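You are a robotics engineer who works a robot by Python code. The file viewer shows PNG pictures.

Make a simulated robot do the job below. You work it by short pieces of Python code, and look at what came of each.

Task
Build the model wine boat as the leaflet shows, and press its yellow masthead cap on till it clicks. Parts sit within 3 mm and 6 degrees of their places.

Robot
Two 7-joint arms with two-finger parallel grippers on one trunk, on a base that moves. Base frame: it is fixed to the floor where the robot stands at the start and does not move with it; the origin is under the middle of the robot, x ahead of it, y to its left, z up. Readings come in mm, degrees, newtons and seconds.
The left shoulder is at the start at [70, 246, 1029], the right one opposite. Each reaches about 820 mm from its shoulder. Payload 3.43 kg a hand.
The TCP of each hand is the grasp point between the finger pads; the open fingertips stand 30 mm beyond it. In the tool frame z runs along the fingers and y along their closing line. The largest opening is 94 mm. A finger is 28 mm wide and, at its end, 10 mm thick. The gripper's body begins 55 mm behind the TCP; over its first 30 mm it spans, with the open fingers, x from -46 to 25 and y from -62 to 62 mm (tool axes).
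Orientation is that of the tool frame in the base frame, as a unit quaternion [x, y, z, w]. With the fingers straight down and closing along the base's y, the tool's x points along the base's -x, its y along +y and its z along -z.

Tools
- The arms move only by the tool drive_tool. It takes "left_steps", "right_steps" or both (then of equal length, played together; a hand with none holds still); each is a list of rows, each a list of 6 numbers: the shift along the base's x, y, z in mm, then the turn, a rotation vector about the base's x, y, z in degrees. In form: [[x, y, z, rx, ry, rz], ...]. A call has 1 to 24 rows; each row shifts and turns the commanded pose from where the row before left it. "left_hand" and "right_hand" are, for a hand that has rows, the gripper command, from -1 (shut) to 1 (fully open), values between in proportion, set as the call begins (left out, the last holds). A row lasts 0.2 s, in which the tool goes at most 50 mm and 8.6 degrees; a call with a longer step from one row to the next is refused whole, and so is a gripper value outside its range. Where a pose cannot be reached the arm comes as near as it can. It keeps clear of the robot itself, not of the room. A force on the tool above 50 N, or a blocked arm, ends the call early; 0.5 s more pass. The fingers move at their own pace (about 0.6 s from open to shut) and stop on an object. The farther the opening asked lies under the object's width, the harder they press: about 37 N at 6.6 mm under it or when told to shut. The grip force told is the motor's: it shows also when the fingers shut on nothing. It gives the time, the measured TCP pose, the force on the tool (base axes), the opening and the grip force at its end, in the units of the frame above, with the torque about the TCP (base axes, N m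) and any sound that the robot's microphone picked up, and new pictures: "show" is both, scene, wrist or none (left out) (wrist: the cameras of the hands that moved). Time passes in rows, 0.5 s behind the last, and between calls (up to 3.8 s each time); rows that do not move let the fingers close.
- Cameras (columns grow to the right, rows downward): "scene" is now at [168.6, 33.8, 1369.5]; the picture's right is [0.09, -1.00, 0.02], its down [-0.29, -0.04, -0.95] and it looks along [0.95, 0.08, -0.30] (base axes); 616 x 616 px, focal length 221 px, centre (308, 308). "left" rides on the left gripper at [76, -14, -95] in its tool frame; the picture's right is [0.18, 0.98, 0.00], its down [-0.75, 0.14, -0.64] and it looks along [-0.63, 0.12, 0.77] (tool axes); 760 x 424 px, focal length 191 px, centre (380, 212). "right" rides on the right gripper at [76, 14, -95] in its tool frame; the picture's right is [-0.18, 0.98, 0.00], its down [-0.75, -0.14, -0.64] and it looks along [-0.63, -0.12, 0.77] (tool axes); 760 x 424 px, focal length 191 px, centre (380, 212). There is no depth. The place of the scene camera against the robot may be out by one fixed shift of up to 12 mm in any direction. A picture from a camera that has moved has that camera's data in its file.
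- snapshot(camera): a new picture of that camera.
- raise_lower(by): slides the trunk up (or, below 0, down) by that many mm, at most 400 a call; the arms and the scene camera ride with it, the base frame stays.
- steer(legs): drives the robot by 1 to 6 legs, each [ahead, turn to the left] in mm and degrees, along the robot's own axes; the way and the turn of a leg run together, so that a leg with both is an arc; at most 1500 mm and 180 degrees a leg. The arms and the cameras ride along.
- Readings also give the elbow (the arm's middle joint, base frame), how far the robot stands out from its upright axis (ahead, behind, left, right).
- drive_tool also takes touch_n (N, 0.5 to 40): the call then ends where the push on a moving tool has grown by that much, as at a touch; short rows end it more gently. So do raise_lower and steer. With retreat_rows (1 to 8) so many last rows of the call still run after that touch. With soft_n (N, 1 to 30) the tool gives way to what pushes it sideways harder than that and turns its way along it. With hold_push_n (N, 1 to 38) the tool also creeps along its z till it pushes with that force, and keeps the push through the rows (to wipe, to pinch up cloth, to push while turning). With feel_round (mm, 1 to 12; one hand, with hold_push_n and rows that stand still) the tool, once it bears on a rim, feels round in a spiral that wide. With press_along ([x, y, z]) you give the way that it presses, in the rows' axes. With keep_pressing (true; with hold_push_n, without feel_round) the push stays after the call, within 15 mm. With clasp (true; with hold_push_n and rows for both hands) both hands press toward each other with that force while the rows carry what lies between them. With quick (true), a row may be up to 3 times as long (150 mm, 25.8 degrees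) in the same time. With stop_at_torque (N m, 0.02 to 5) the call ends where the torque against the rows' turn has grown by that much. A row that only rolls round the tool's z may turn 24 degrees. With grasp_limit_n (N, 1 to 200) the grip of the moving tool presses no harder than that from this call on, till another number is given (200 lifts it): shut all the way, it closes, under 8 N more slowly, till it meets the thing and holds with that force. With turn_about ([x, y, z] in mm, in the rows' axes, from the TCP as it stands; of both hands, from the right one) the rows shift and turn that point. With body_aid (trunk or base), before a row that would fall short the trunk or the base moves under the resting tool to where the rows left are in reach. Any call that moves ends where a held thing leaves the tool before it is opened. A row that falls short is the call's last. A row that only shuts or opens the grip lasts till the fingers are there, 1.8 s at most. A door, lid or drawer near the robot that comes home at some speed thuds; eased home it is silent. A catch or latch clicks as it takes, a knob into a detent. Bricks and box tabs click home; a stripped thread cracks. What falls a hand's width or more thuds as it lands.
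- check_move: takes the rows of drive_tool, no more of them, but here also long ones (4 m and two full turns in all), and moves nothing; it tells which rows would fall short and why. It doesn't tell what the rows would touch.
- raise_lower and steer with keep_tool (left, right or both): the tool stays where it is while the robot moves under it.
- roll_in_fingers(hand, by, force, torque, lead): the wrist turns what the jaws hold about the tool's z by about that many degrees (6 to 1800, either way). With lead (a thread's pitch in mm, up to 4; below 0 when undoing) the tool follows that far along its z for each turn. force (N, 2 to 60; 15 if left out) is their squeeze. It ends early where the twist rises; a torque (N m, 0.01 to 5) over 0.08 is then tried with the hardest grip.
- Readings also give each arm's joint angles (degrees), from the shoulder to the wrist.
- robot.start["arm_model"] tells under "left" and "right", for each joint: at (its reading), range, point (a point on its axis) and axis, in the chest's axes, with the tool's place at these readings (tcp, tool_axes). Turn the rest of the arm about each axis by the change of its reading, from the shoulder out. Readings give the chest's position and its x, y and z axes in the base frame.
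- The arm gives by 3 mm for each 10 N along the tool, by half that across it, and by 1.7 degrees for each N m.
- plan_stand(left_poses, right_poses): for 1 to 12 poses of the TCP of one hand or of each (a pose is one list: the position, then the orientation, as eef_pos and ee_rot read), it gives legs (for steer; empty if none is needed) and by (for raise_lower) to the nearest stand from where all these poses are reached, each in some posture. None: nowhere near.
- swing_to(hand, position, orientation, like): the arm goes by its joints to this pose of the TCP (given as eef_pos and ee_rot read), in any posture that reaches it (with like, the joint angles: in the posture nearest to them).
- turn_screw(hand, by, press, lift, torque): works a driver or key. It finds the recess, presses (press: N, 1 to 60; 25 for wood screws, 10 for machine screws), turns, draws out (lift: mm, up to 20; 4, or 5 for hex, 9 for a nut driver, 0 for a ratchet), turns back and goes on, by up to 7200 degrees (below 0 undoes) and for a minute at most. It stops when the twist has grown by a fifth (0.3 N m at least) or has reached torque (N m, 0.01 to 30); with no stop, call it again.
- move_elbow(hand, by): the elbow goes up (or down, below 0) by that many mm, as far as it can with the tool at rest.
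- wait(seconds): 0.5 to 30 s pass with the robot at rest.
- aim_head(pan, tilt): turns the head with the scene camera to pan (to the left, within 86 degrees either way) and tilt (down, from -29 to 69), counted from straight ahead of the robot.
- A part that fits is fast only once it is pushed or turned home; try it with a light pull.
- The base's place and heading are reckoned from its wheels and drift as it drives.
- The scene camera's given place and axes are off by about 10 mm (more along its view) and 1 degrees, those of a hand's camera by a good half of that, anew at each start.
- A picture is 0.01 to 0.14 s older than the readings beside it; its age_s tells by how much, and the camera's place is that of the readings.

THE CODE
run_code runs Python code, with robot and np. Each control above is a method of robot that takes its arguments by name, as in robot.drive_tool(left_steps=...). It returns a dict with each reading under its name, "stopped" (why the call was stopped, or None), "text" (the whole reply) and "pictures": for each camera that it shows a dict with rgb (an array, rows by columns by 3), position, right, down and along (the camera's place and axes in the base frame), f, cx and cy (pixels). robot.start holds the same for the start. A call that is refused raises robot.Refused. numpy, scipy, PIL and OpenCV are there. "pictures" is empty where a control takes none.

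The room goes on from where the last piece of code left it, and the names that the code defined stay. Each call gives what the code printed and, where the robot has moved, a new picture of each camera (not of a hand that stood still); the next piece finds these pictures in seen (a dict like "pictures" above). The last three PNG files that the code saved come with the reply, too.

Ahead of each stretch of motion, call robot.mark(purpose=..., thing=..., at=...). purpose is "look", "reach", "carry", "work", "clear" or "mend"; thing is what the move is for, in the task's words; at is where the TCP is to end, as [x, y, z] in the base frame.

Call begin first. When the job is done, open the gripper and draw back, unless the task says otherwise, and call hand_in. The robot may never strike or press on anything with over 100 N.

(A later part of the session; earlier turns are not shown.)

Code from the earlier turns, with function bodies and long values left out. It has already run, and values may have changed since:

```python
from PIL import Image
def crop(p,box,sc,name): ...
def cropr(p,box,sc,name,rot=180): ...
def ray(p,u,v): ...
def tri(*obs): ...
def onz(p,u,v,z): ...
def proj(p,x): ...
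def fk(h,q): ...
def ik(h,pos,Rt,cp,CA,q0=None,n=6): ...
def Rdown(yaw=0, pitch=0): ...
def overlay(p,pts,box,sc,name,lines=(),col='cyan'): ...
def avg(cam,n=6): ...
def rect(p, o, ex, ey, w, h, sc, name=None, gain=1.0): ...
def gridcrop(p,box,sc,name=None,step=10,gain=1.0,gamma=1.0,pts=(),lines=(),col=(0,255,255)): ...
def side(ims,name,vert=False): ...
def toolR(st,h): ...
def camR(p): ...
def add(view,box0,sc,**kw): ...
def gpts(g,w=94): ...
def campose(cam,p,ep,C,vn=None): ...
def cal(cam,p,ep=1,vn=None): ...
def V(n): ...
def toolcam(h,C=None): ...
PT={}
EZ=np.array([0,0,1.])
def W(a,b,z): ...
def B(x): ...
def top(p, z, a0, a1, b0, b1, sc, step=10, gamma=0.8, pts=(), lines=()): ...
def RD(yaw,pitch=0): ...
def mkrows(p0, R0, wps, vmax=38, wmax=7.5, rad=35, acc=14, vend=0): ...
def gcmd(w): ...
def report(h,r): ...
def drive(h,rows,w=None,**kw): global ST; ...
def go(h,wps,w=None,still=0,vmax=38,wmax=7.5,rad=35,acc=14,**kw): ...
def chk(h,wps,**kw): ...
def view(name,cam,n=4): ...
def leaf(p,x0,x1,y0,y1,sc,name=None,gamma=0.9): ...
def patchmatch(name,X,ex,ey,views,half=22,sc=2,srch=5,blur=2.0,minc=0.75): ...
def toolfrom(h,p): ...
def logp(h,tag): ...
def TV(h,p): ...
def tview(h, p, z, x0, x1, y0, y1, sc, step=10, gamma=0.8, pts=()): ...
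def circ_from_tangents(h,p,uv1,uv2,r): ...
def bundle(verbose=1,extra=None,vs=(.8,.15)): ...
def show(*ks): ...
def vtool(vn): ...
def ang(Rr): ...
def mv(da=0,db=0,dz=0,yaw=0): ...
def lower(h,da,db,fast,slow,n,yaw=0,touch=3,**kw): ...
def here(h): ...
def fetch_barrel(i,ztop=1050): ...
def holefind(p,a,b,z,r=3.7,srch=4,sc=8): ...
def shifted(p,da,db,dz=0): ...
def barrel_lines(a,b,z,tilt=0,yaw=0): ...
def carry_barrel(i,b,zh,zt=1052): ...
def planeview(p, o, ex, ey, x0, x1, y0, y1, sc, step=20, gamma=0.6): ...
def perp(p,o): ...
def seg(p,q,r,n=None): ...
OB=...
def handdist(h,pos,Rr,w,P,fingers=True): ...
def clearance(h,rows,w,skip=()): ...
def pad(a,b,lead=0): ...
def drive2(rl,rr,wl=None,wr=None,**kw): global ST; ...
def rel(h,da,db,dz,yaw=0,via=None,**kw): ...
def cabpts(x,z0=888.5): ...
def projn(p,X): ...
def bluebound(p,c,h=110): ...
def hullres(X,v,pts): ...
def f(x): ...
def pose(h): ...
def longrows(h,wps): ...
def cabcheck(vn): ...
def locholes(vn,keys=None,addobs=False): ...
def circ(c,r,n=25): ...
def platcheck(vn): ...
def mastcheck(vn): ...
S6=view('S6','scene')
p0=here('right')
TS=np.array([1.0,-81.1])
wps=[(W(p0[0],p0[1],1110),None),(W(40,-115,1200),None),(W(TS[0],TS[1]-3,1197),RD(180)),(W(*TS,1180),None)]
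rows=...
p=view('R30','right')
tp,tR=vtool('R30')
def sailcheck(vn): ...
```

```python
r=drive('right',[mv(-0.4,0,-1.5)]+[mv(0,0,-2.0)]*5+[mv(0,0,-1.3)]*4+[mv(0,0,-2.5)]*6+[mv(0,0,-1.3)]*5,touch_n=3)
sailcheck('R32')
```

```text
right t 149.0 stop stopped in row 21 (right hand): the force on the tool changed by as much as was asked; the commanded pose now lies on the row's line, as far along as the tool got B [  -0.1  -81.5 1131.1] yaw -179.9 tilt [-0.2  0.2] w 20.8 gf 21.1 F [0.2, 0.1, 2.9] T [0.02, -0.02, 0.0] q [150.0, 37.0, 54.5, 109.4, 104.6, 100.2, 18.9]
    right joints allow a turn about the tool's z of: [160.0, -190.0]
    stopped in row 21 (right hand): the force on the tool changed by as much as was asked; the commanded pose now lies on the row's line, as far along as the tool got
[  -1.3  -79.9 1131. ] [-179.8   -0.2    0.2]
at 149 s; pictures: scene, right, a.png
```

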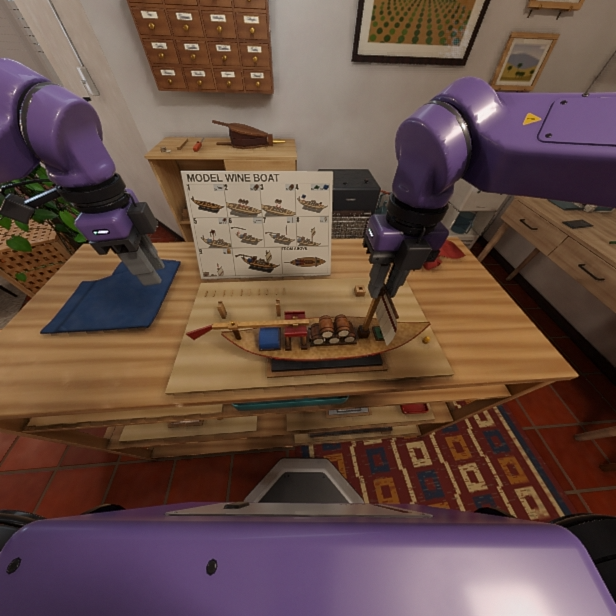

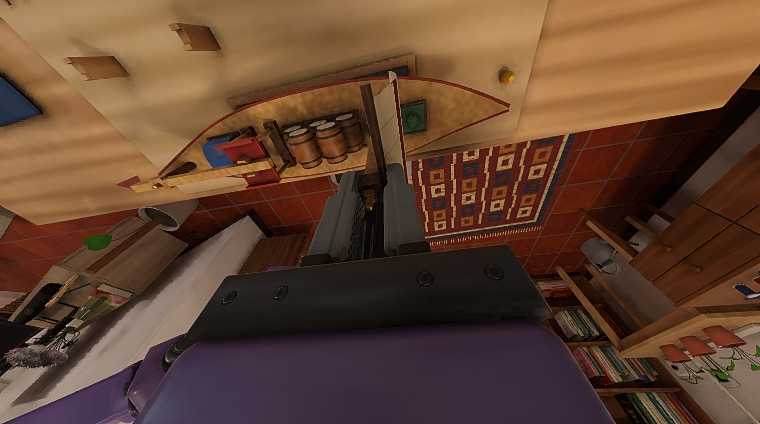

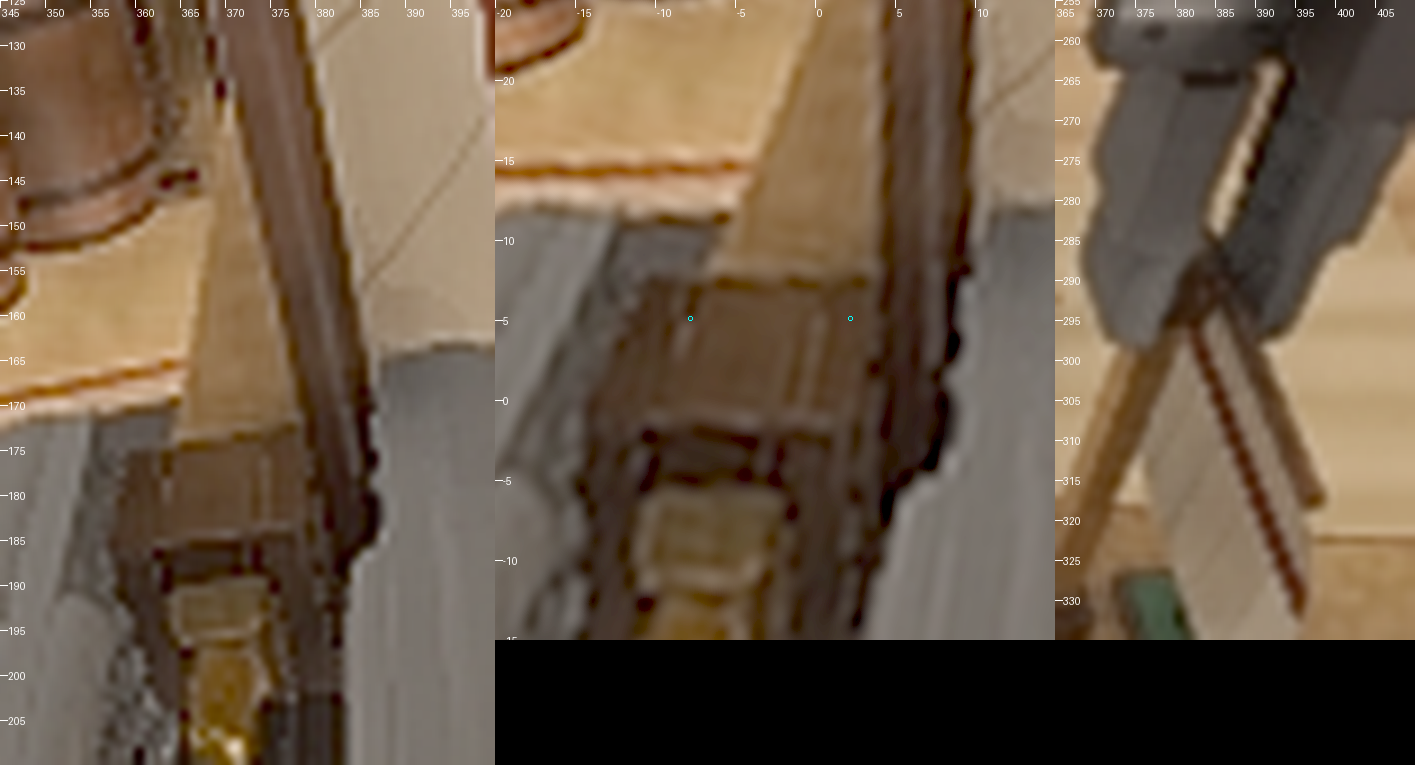

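```python
robot.mark(purpose="clear",thing="sail",at=W(0,-85,1185).tolist())
r=drive('right',[[0]*6],w=36)
p=view('R33','right');tp,tR=vtool('R33');print(B(tp),ang(tR))
def cap_lines(c,r=7,h=15,rt=2.8,H=21,Rm=None):
    c=np.array(c);f=(lambda x:x) if Rm is None else (lambda x:c+Rm.apply(np.array(x)-c))
    return [f(circ(c,r)),f(circ(c+[0,0,h],r)),f(circ(c+[0,0,H],rt))]
cb_=W(11.9,-262.4,888.7);ims=[]
for v in ['R6','R33','R2','R9']:
    q=V(v);c=proj(q,cb_+[0,0,10]).round().astype(int);h=22 if v in('R6','R9') else 13
    ims.append(gridcrop(q,(c[0]-h,c[1]-h,c[0]+h,c[1]+h),175/h,None,5,gamma=.7,lines=cap_lines(cb_)))
side(ims,'a.png')
side([gridcrop(p,(345,160,400,225),10,None,5,gamma=0.5),tview('right',p,tp[2]-1130,-15,15,-15,15,20,step=5,gamma=.5)],'b.png')
q=V('R6');planeview(q,cb_,perp(q,cb_),EZ,-15,15,-12,32,16,step=5,gamma=.7).save('c.png')
```

```text
right t 149.4 stop None B [   0.7  -81.1 1129.8] yaw -179.8 tilt [-0.4  0.2] w 35.7 gf 0.1 F [0.4, -0.5, 1.3] T [-0.01, -0.02, 0.02] q [149.9, 36.9, 54.4, 109.4, 104.6, 100.0, 19.0]
    left_mean force: [0.11, 0.2, -0.13]
    right_mean force: [0.15, -0.22, 0.91]
    right joints allow a turn about the tool's z of: [160.0, -190.0]
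[  -0.3  -78.5 1128.9] [-179.8   -0.2    0.2]
view azimuth -46.0
at 149 s; pictures: scene, right, a.png, b.png, c.png
```

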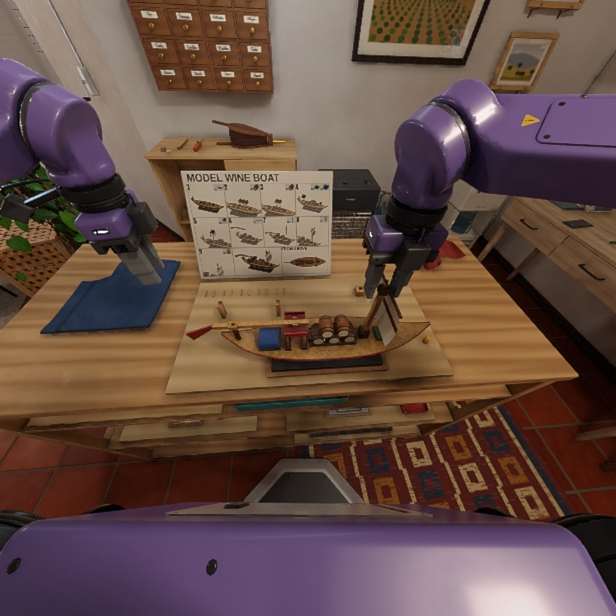

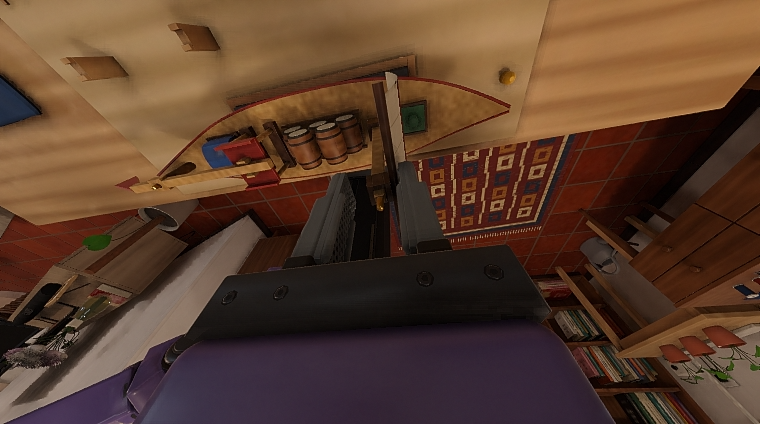

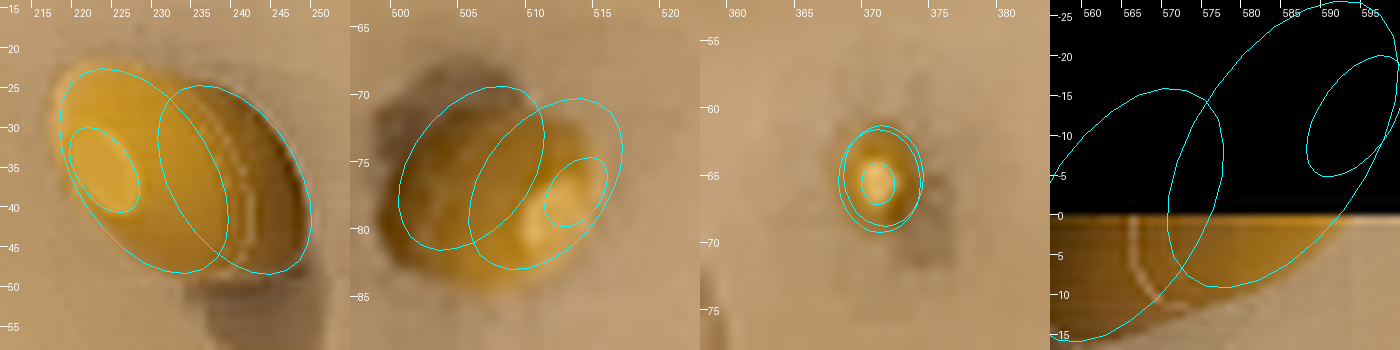

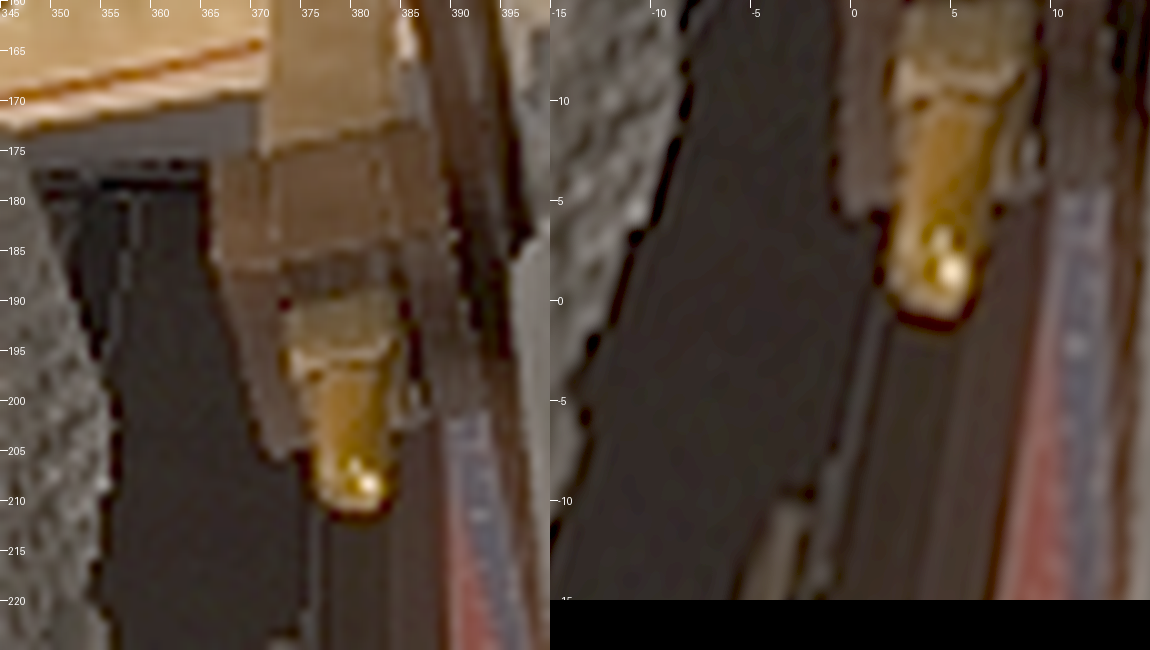

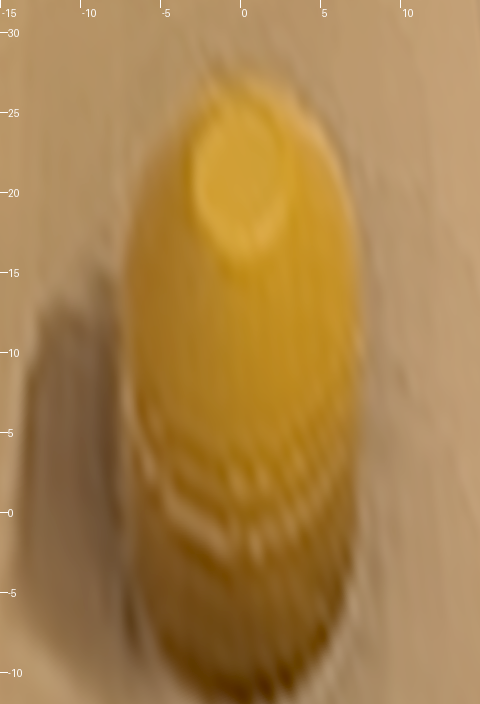

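```python
OB['mast']=seg(W(1.05,-78.3,980),W(1,-84.5,1130),7)
OB['sail']=np.vstack([seg(W(-61,b,z),W(62,b,z),5) for b,z in [(-94,1105),(-102,1080),(-106,1055),(-103,1030),(-96,1008)]])
OB['stand']=seg(W(180,-219,890),W(180,-219,1006),8)
CP=np.array([11.9,-264.0]);p0=here('right')
wps=[(W(p0[0],p0[1],1185),None),(W(8,-190,1175),RD(205)),(W(CP[0],CP[1]-6,1060),RD(270)),(W(*CP,950),None)]
rows=mkrows(*pose('right'),wps,vmax=40,wmax=8.3,rad=22,acc=12);clearance('right',rows,32);print(len(rows))
print(robot.check_move(right_steps=rows)['text'])
clearance('right',longrows('right',wps+[(W(*CP,921),None)]),32)
robot.mark(purpose="reach",thing="yellow masthead cap",at=W(*CP,921).tolist())
r=drive('right',rows,w=32)
p=view('R34','right');tp,tR=vtool('R34');print(B(tp),ang(tR))
side([gridcrop(p,(340,120,410,210),8,None,5,gamma=0.6,lines=cap_lines(cb_)),tview('right',p,tp[2]-909.7,-15,20,-15,15,20,step=5,gamma=.6)],'a.png')
```

```text
{'mast': (5.6, 1), 'sail': (-2.0, 0), 'bow': (12.8, 17)}
18
every row is in reach
{'mast': (5.6, 0), 'sail': (8.4, 0), 'bow': (9.0, 4)}
right t 153.5 stop None B [  10.5 -264.8  951. ] yaw -90.0 tilt [-0.1 -0.1] w 31.7 gf 0.1 F [0.5, 0.7, 0.5] T [0.01, 0.0, 0.01] q [140.0, 65.9, 34.6, 116.9, 77.8, 88.7, -81.0]
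    right joints allow a turn about the tool's z of: [250.0, -90.0]
[   9.5 -263.7  950.7] [-90.1   0.    0. ]
at 153 s; pictures: scene, right, a.png
```

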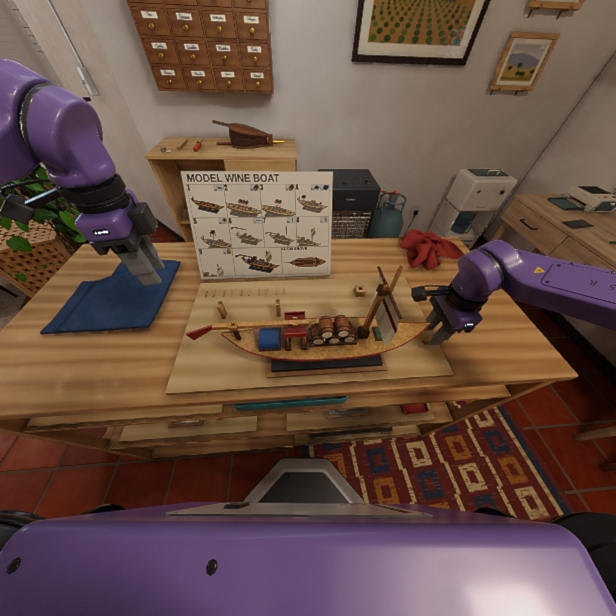

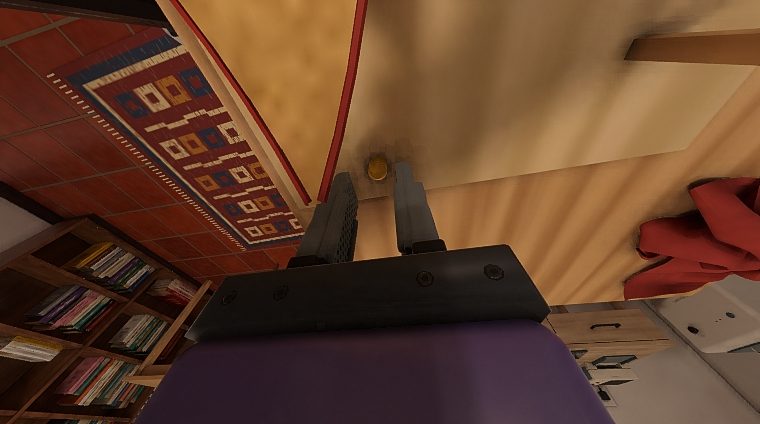

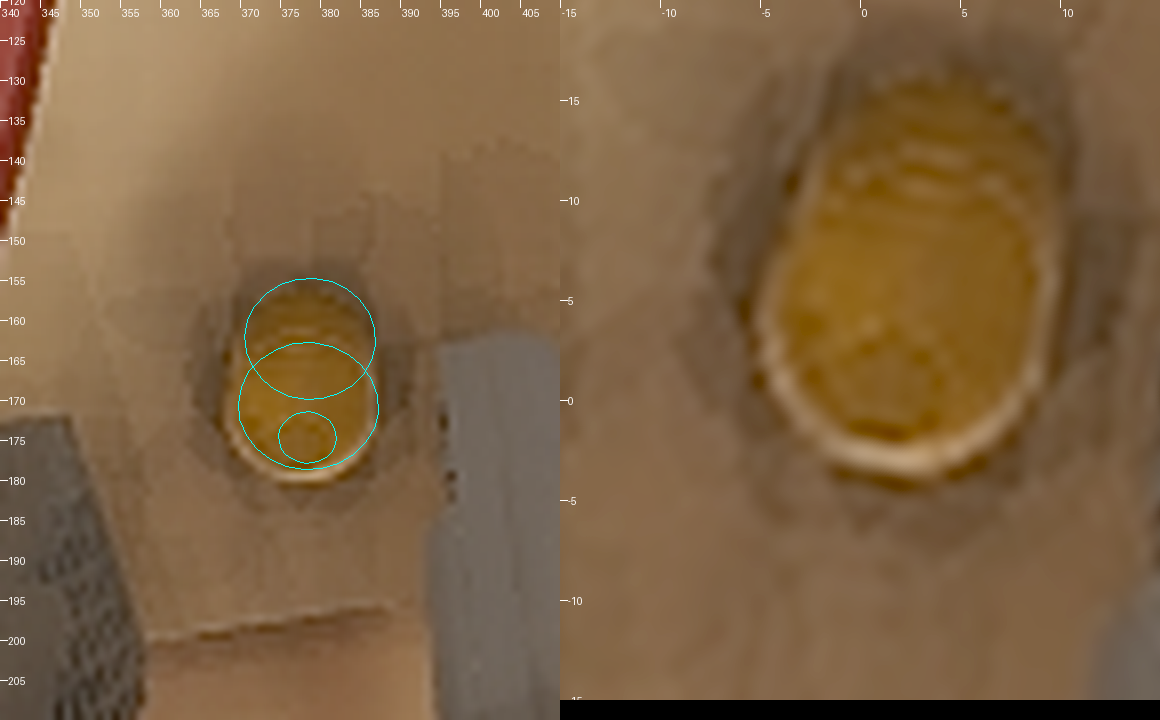

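```python
import inspect
q=view('R35','right');s=view('S7','scene')
print(here('right'),B(vtool('R35')[0]))
Image.fromarray(q['rgb'].astype(np.uint8)).resize((1520,848),Image.LANCZOS).save('a.png')
tview('right',q,950.7-909.7,-30,30,-35,35,12,step=5).save('b.png')
Image.fromarray(s['rgb'].astype(np.uint8)).resize((1232,1232),Image.LANCZOS).save('c.png')
```

```text
[  10.5 -264.8  951. ] [   9.5 -263.7  950.7]
at 153 s; pictures: a.png, b.png, c.png
```

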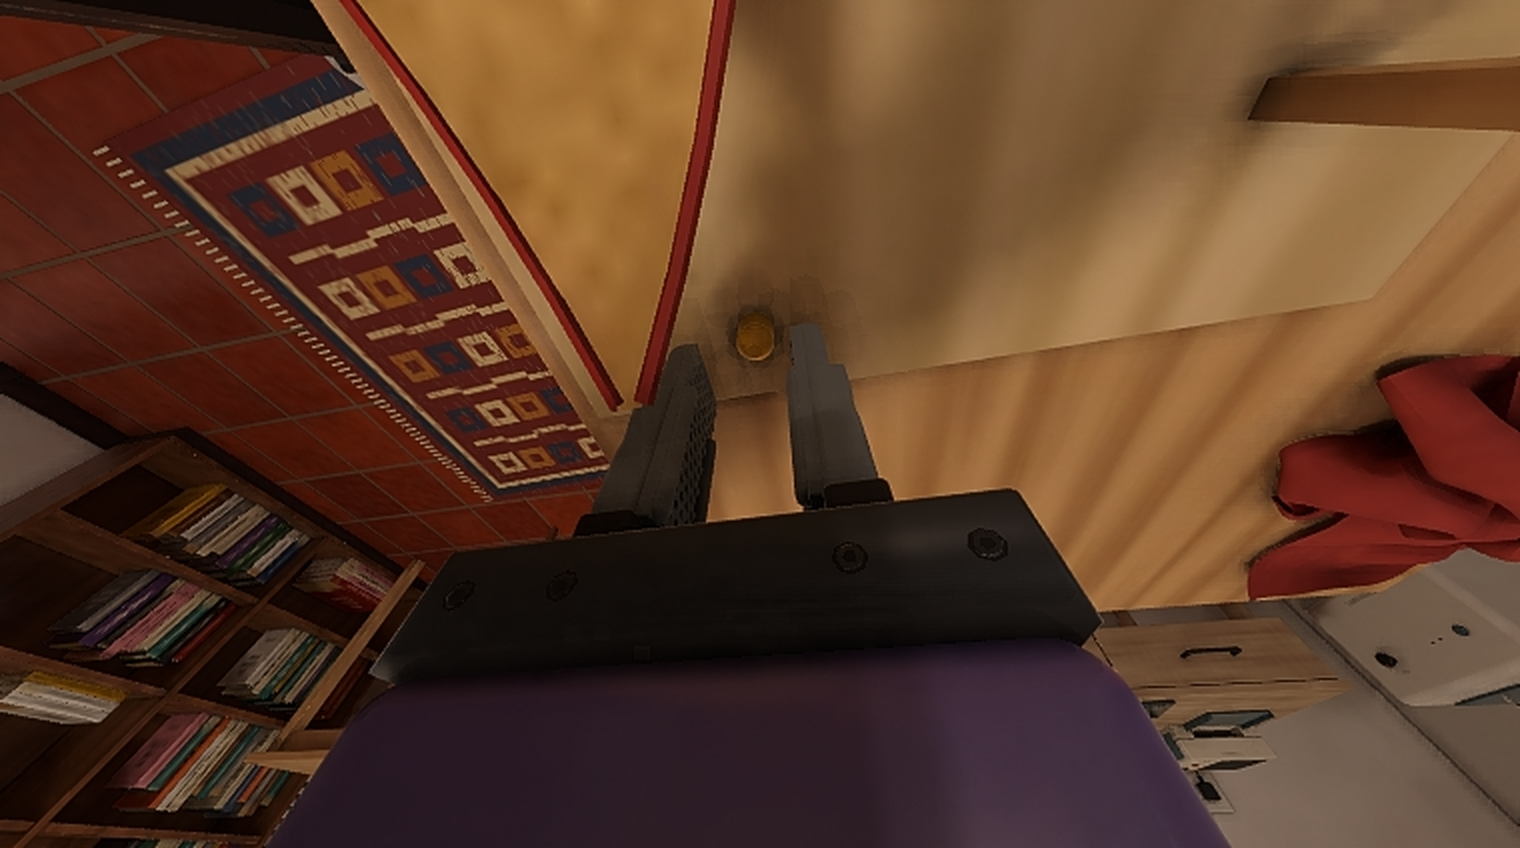

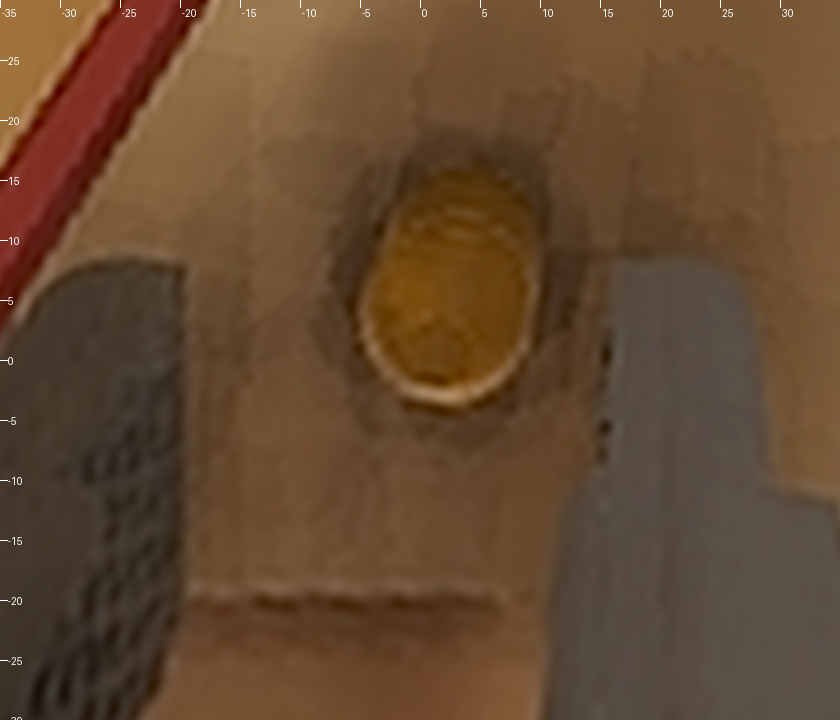

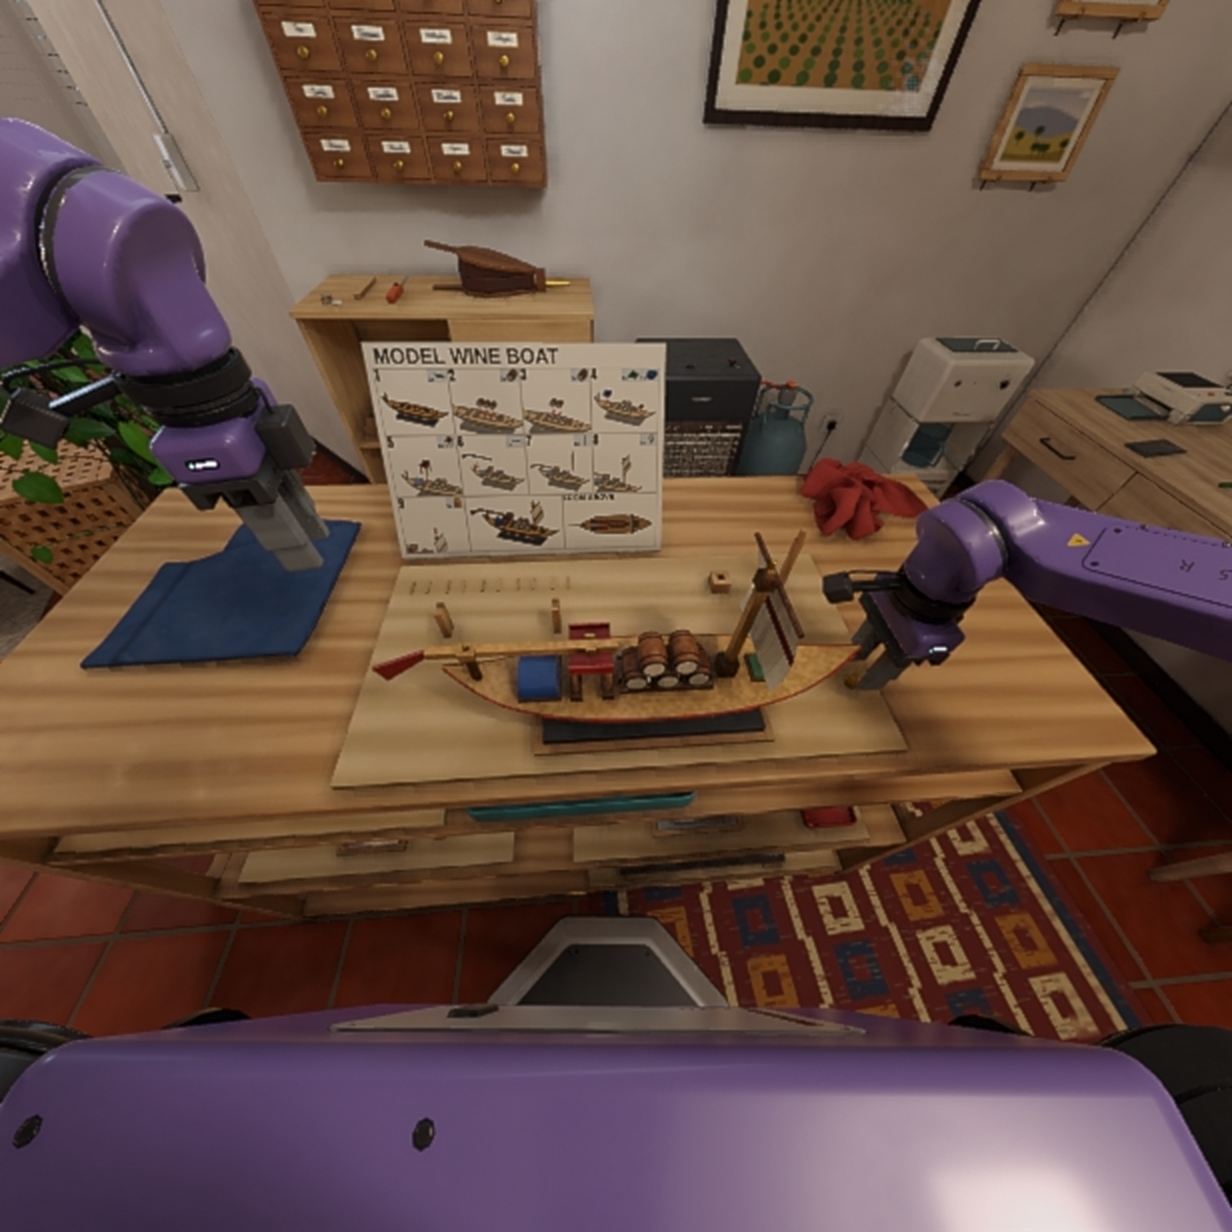

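```python
rows=rel('right',1.1,0.2,-29.3,vmax=9,acc=4)
clearance('right',rows,32)
print(rows)
r=drive('right',rows,touch_n=3)
q=view('R36','right');print(here('right'),B(vtool('R36')[0]),ang(vtool('R36')[1]))
zt=B(vtool('R36')[0])[2]
gridcrop(q,(280,100,480,270),6,'a.png',gamma=0.7)
tview('right',q,zt-909.7,-30,30,-35,35,12,step=5).save('b.png')
```

```text
{'bow': (9.5, 3)}
[[0.13, 0.037, -3.552, -0.0, 0.0, -0.0], [0.261, 0.073, -7.103, 0.0, 0.0, -0.0], [0.294, 0.083, -7.991, 0.0, 0.0, -0.0], [0.261, 0.073, -7.103, -0.0, 0.0, -0.0], [0.13, 0.037, -3.552, 0.0, 0.0, -0.0]]
right t 155.1 stop None B [  12.4 -265.   920.4] yaw -90.0 tilt [-0.1 -0. ] w 31.7 gf 0.0 F [-0.5, -0.1, 0.8] T [0.0, 0.0, 0.01] q [135.3, 65.0, 34.5, 116.2, 77.2, 83.5, -78.5]
    right joints allow a turn about the tool's z of: [250.0, -90.0]
[  12.4 -265.   920.4] [  10.6 -263.2  919.8] [-90.1  -0.    0. ]
at 155 s; pictures: scene, right, a.png, b.png
```

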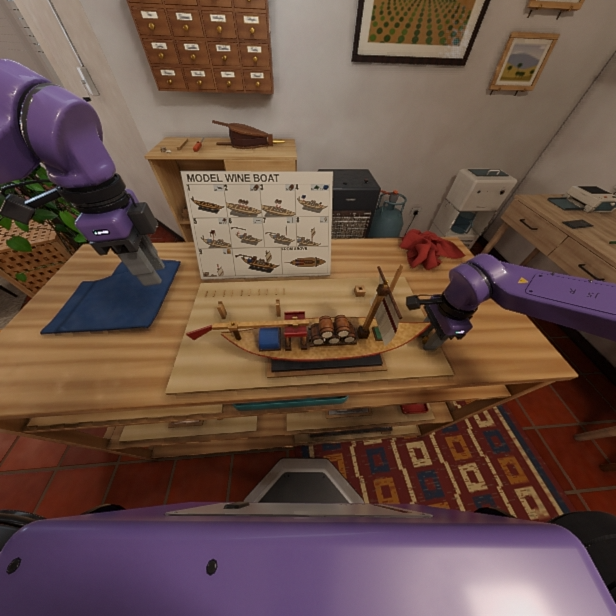

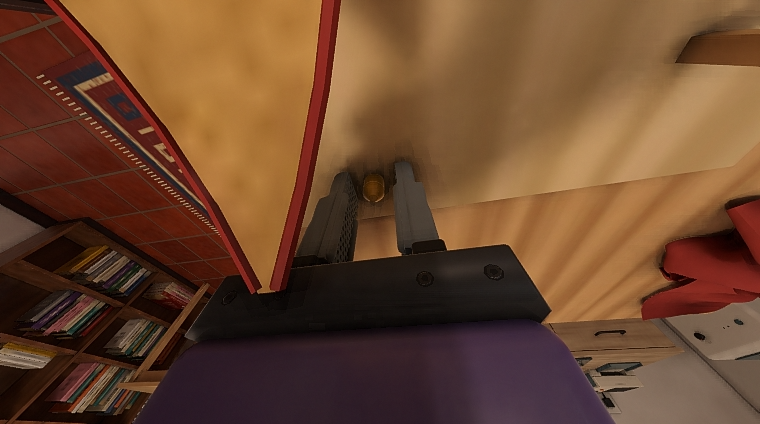

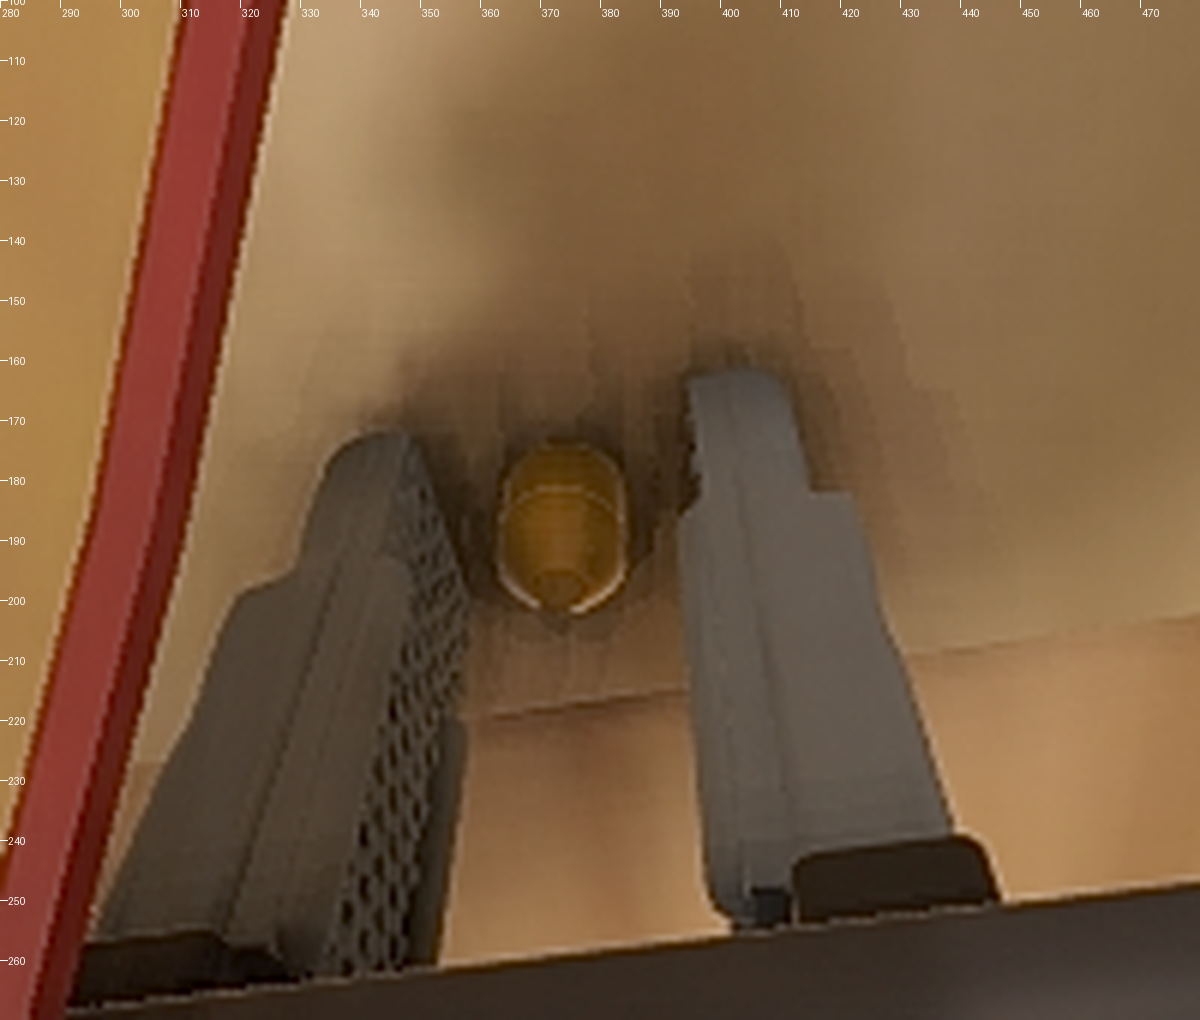

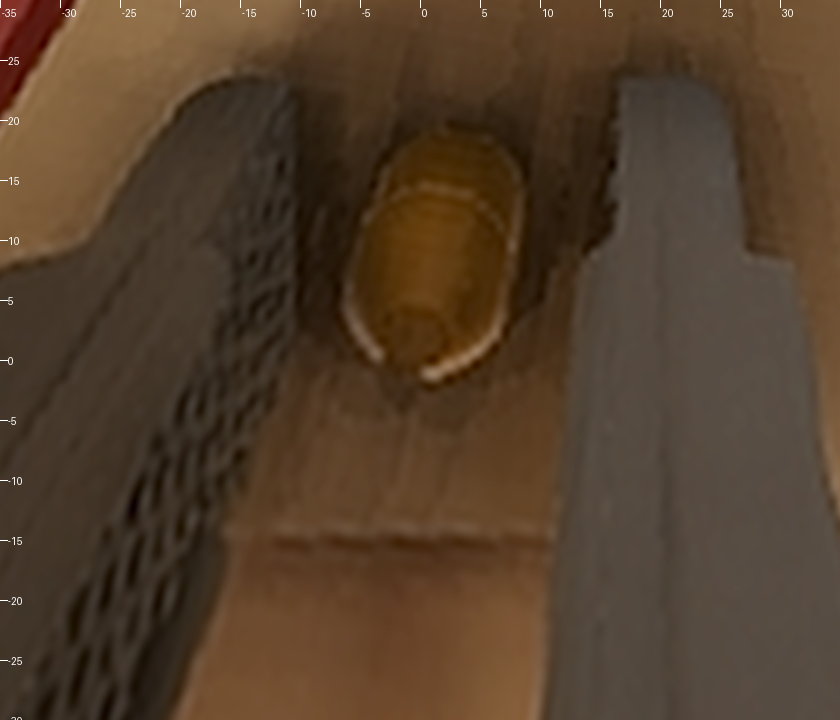

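```python
r=drive('right',[[0]*6],w=6)
q=view('R37','right');print(here('right'),B(vtool('R37')[0]),ang(vtool('R37')[1]))
zt=B(vtool('R37')[0])[2]
gridcrop(q,(330,140,420,230),12,'a.png',gamma=0.6)
tview('right',q,zt-909.7,-15,30,-20,20,20,step=5,gamma=0.6).save('b.png')
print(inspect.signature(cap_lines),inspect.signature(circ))
```

```text
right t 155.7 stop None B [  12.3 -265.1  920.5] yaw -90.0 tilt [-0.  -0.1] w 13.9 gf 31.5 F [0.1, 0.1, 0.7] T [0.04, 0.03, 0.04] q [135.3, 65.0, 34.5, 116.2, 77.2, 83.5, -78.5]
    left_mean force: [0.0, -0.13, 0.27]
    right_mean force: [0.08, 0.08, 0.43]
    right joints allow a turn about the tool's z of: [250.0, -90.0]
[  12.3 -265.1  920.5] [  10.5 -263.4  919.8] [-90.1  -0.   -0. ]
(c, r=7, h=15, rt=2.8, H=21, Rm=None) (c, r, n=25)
at 156 s; pictures: scene, right, a.png, b.png
```

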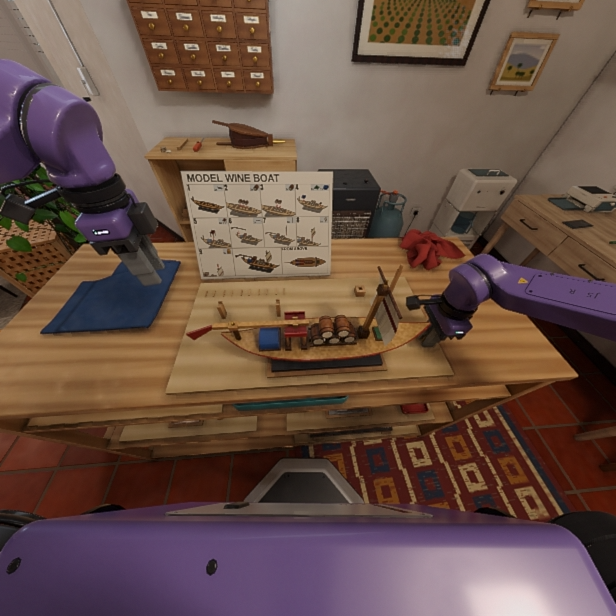

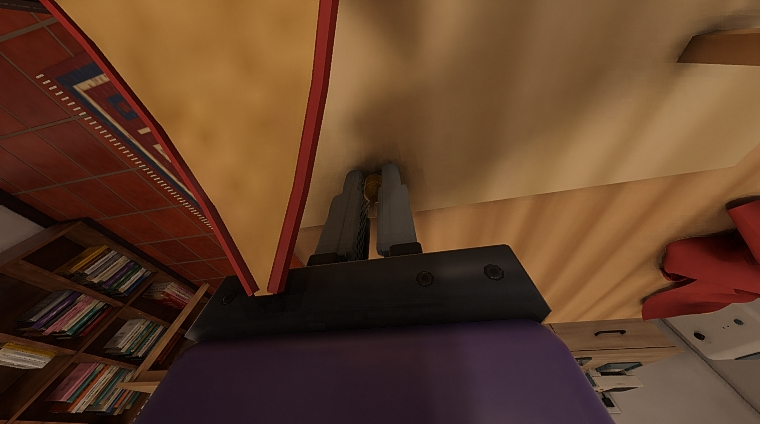

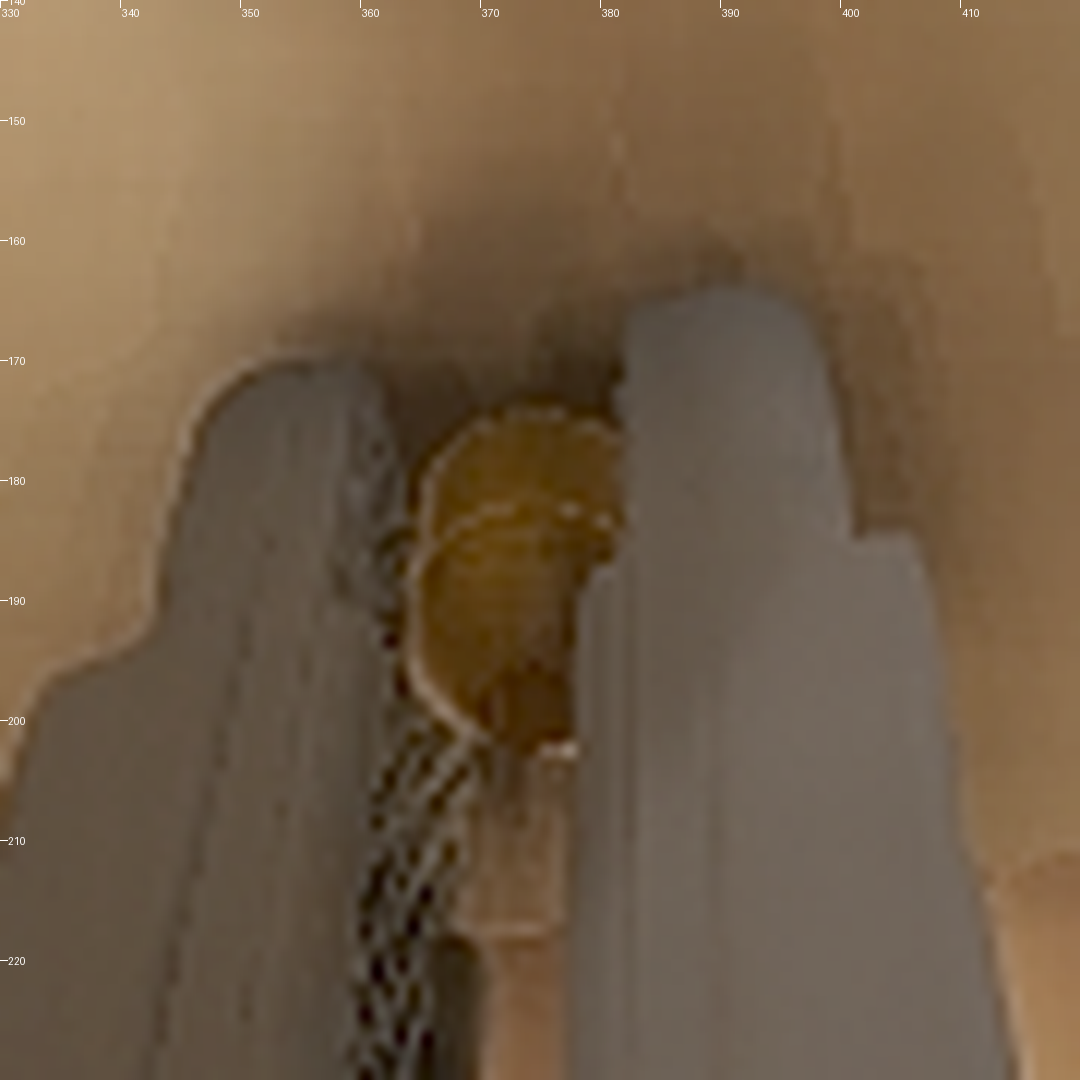

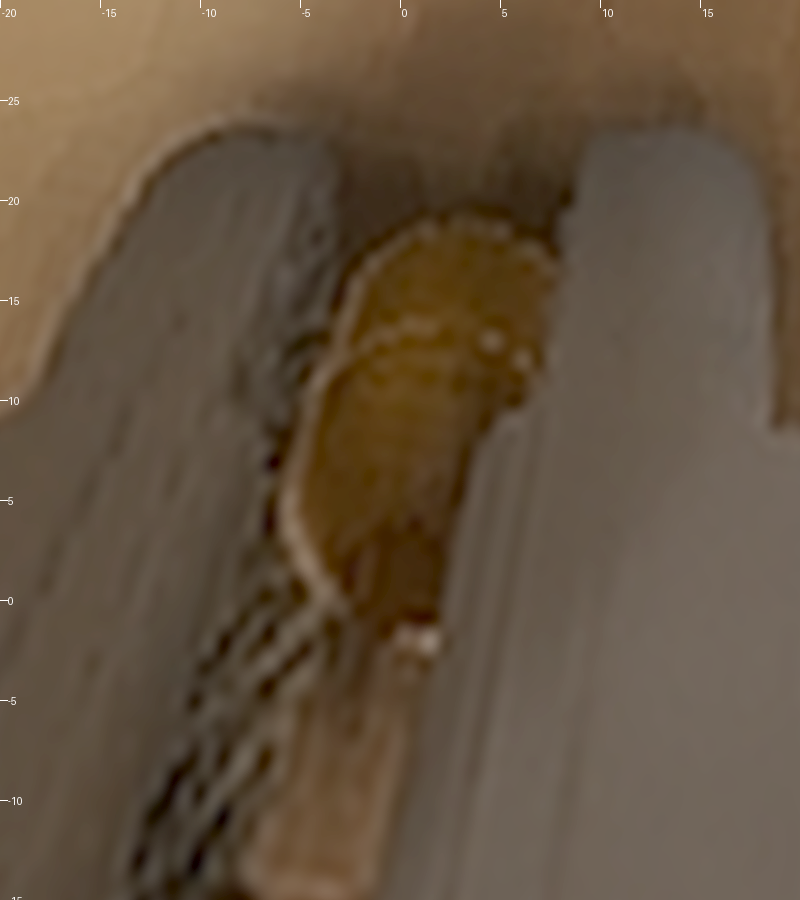

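```python
q=V('R37');tp,tR=vtool('R37')
ims=[]
for cx in (0.5,1.3,2.1):
    c=tp+tR.apply([cx,0,31.1])
    ims.append(gridcrop(q,(355,165,395,210),12,None,gamma=0.6,lines=cap_lines(c,r=7.1,h=14.5)))
side(ims,'a.png')
p,Rr=pose('right')
rows=mkrows(p,Rr,[(W(12,-270,1020),None),(W(8,-250,1170),None),(W(2.5,-87.5,1178),None)],vmax=42,acc=12,rad=70)
clearance('right',rows,14);print(len(rows))
pp=p.copy()
for r_ in rows: pp=pp+np.array(r_[:3]);print(B(pp))
print(robot.check_move(right_steps=rows)['text'])
```

```text
{'mast': (11.2, 11), 'sail': (37.0, 11), 'bow': (10.2, 0)}
13
[  12.2 -265.7  931.8]
[  12.2 -266.8  954.4]
[  12.  -268.2  988.4]
[  11.6 -267.4 1027.9]
[  10.7 -263.7 1067.3]
[   9.7 -258.3 1106.5]
[   8.6 -246.7 1138.9]
[   7.4 -225.4 1160.7]
[   6.1 -194.3 1172. ]
[   4.8 -155.4 1174.7]
[   3.6 -121.5 1176.3]
[   2.9  -98.8 1177.4]
[   2.5  -87.5 1178. ]
every row is in reach
at 156 s; pictures: scene, a.png
```

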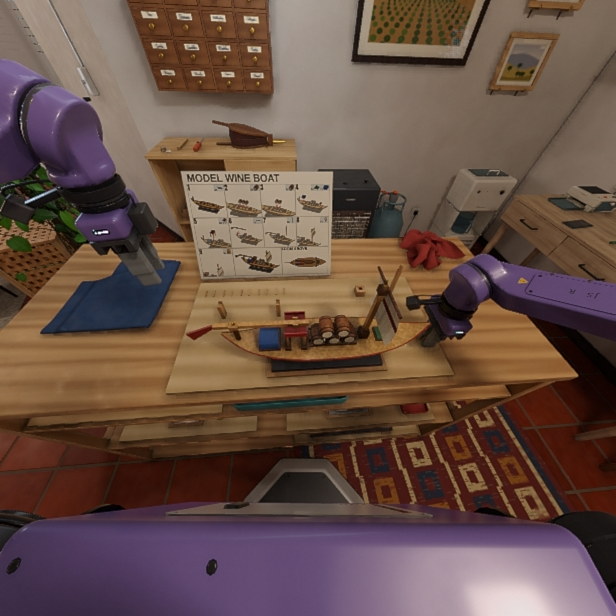

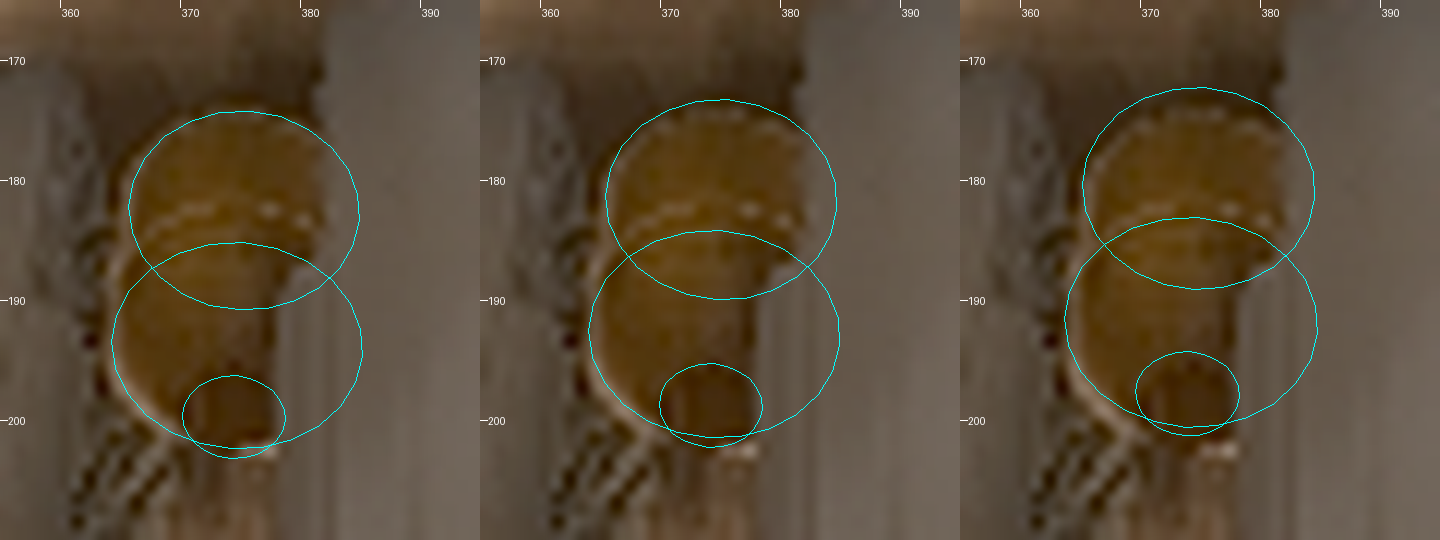

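```python
robot.mark(purpose='carry',thing='yellow masthead cap',at=[float(x) for x in W(1,-85.2,1158)])
p,Rr=pose('right')
rows=mkrows(p,Rr,[(W(12,-271,1020),None),(W(8,-252,1172),None),(W(1.5,-86,1178),None)],vmax=42,acc=11,rad=70)
r=drive('right',rows)
q=view('R38','right');s=view('S8','scene');print(here('right'),B(vtool('R38')[0]),ang(vtool('R38')[1]))
gridcrop(q,(320,110,430,220),10,'a.png',gamma=0.7)
tp,tR=vtool('R38')
tview('right',q,B(tp)[2]-1130,-15,30,-20,20,20,step=5,gamma=0.7).save('b.png')
gridcrop(s,(350,220,430,340),9,'c.png',gamma=0.8)
```

```text
right t 159.5 stop None B [   2.   -86.3 1179. ] yaw -90.0 tilt [-0.1 -0. ] w 13.9 gf 32.6 F [-0.1, 0.4, -1.1] T [-0.01, 0.0, 0.02] q [147.9, 38.2, 62.1, 103.3, 97.7, 113.1, -76.8]
    right joints allow a turn about the tool's z of: [260.0, -90.0]
[   2.   -86.3 1179. ] [   0.6  -84.5 1178.3] [-90.   -0.1   0. ]
at 159 s; pictures: scene, right, a.png, b.png, c.png
```

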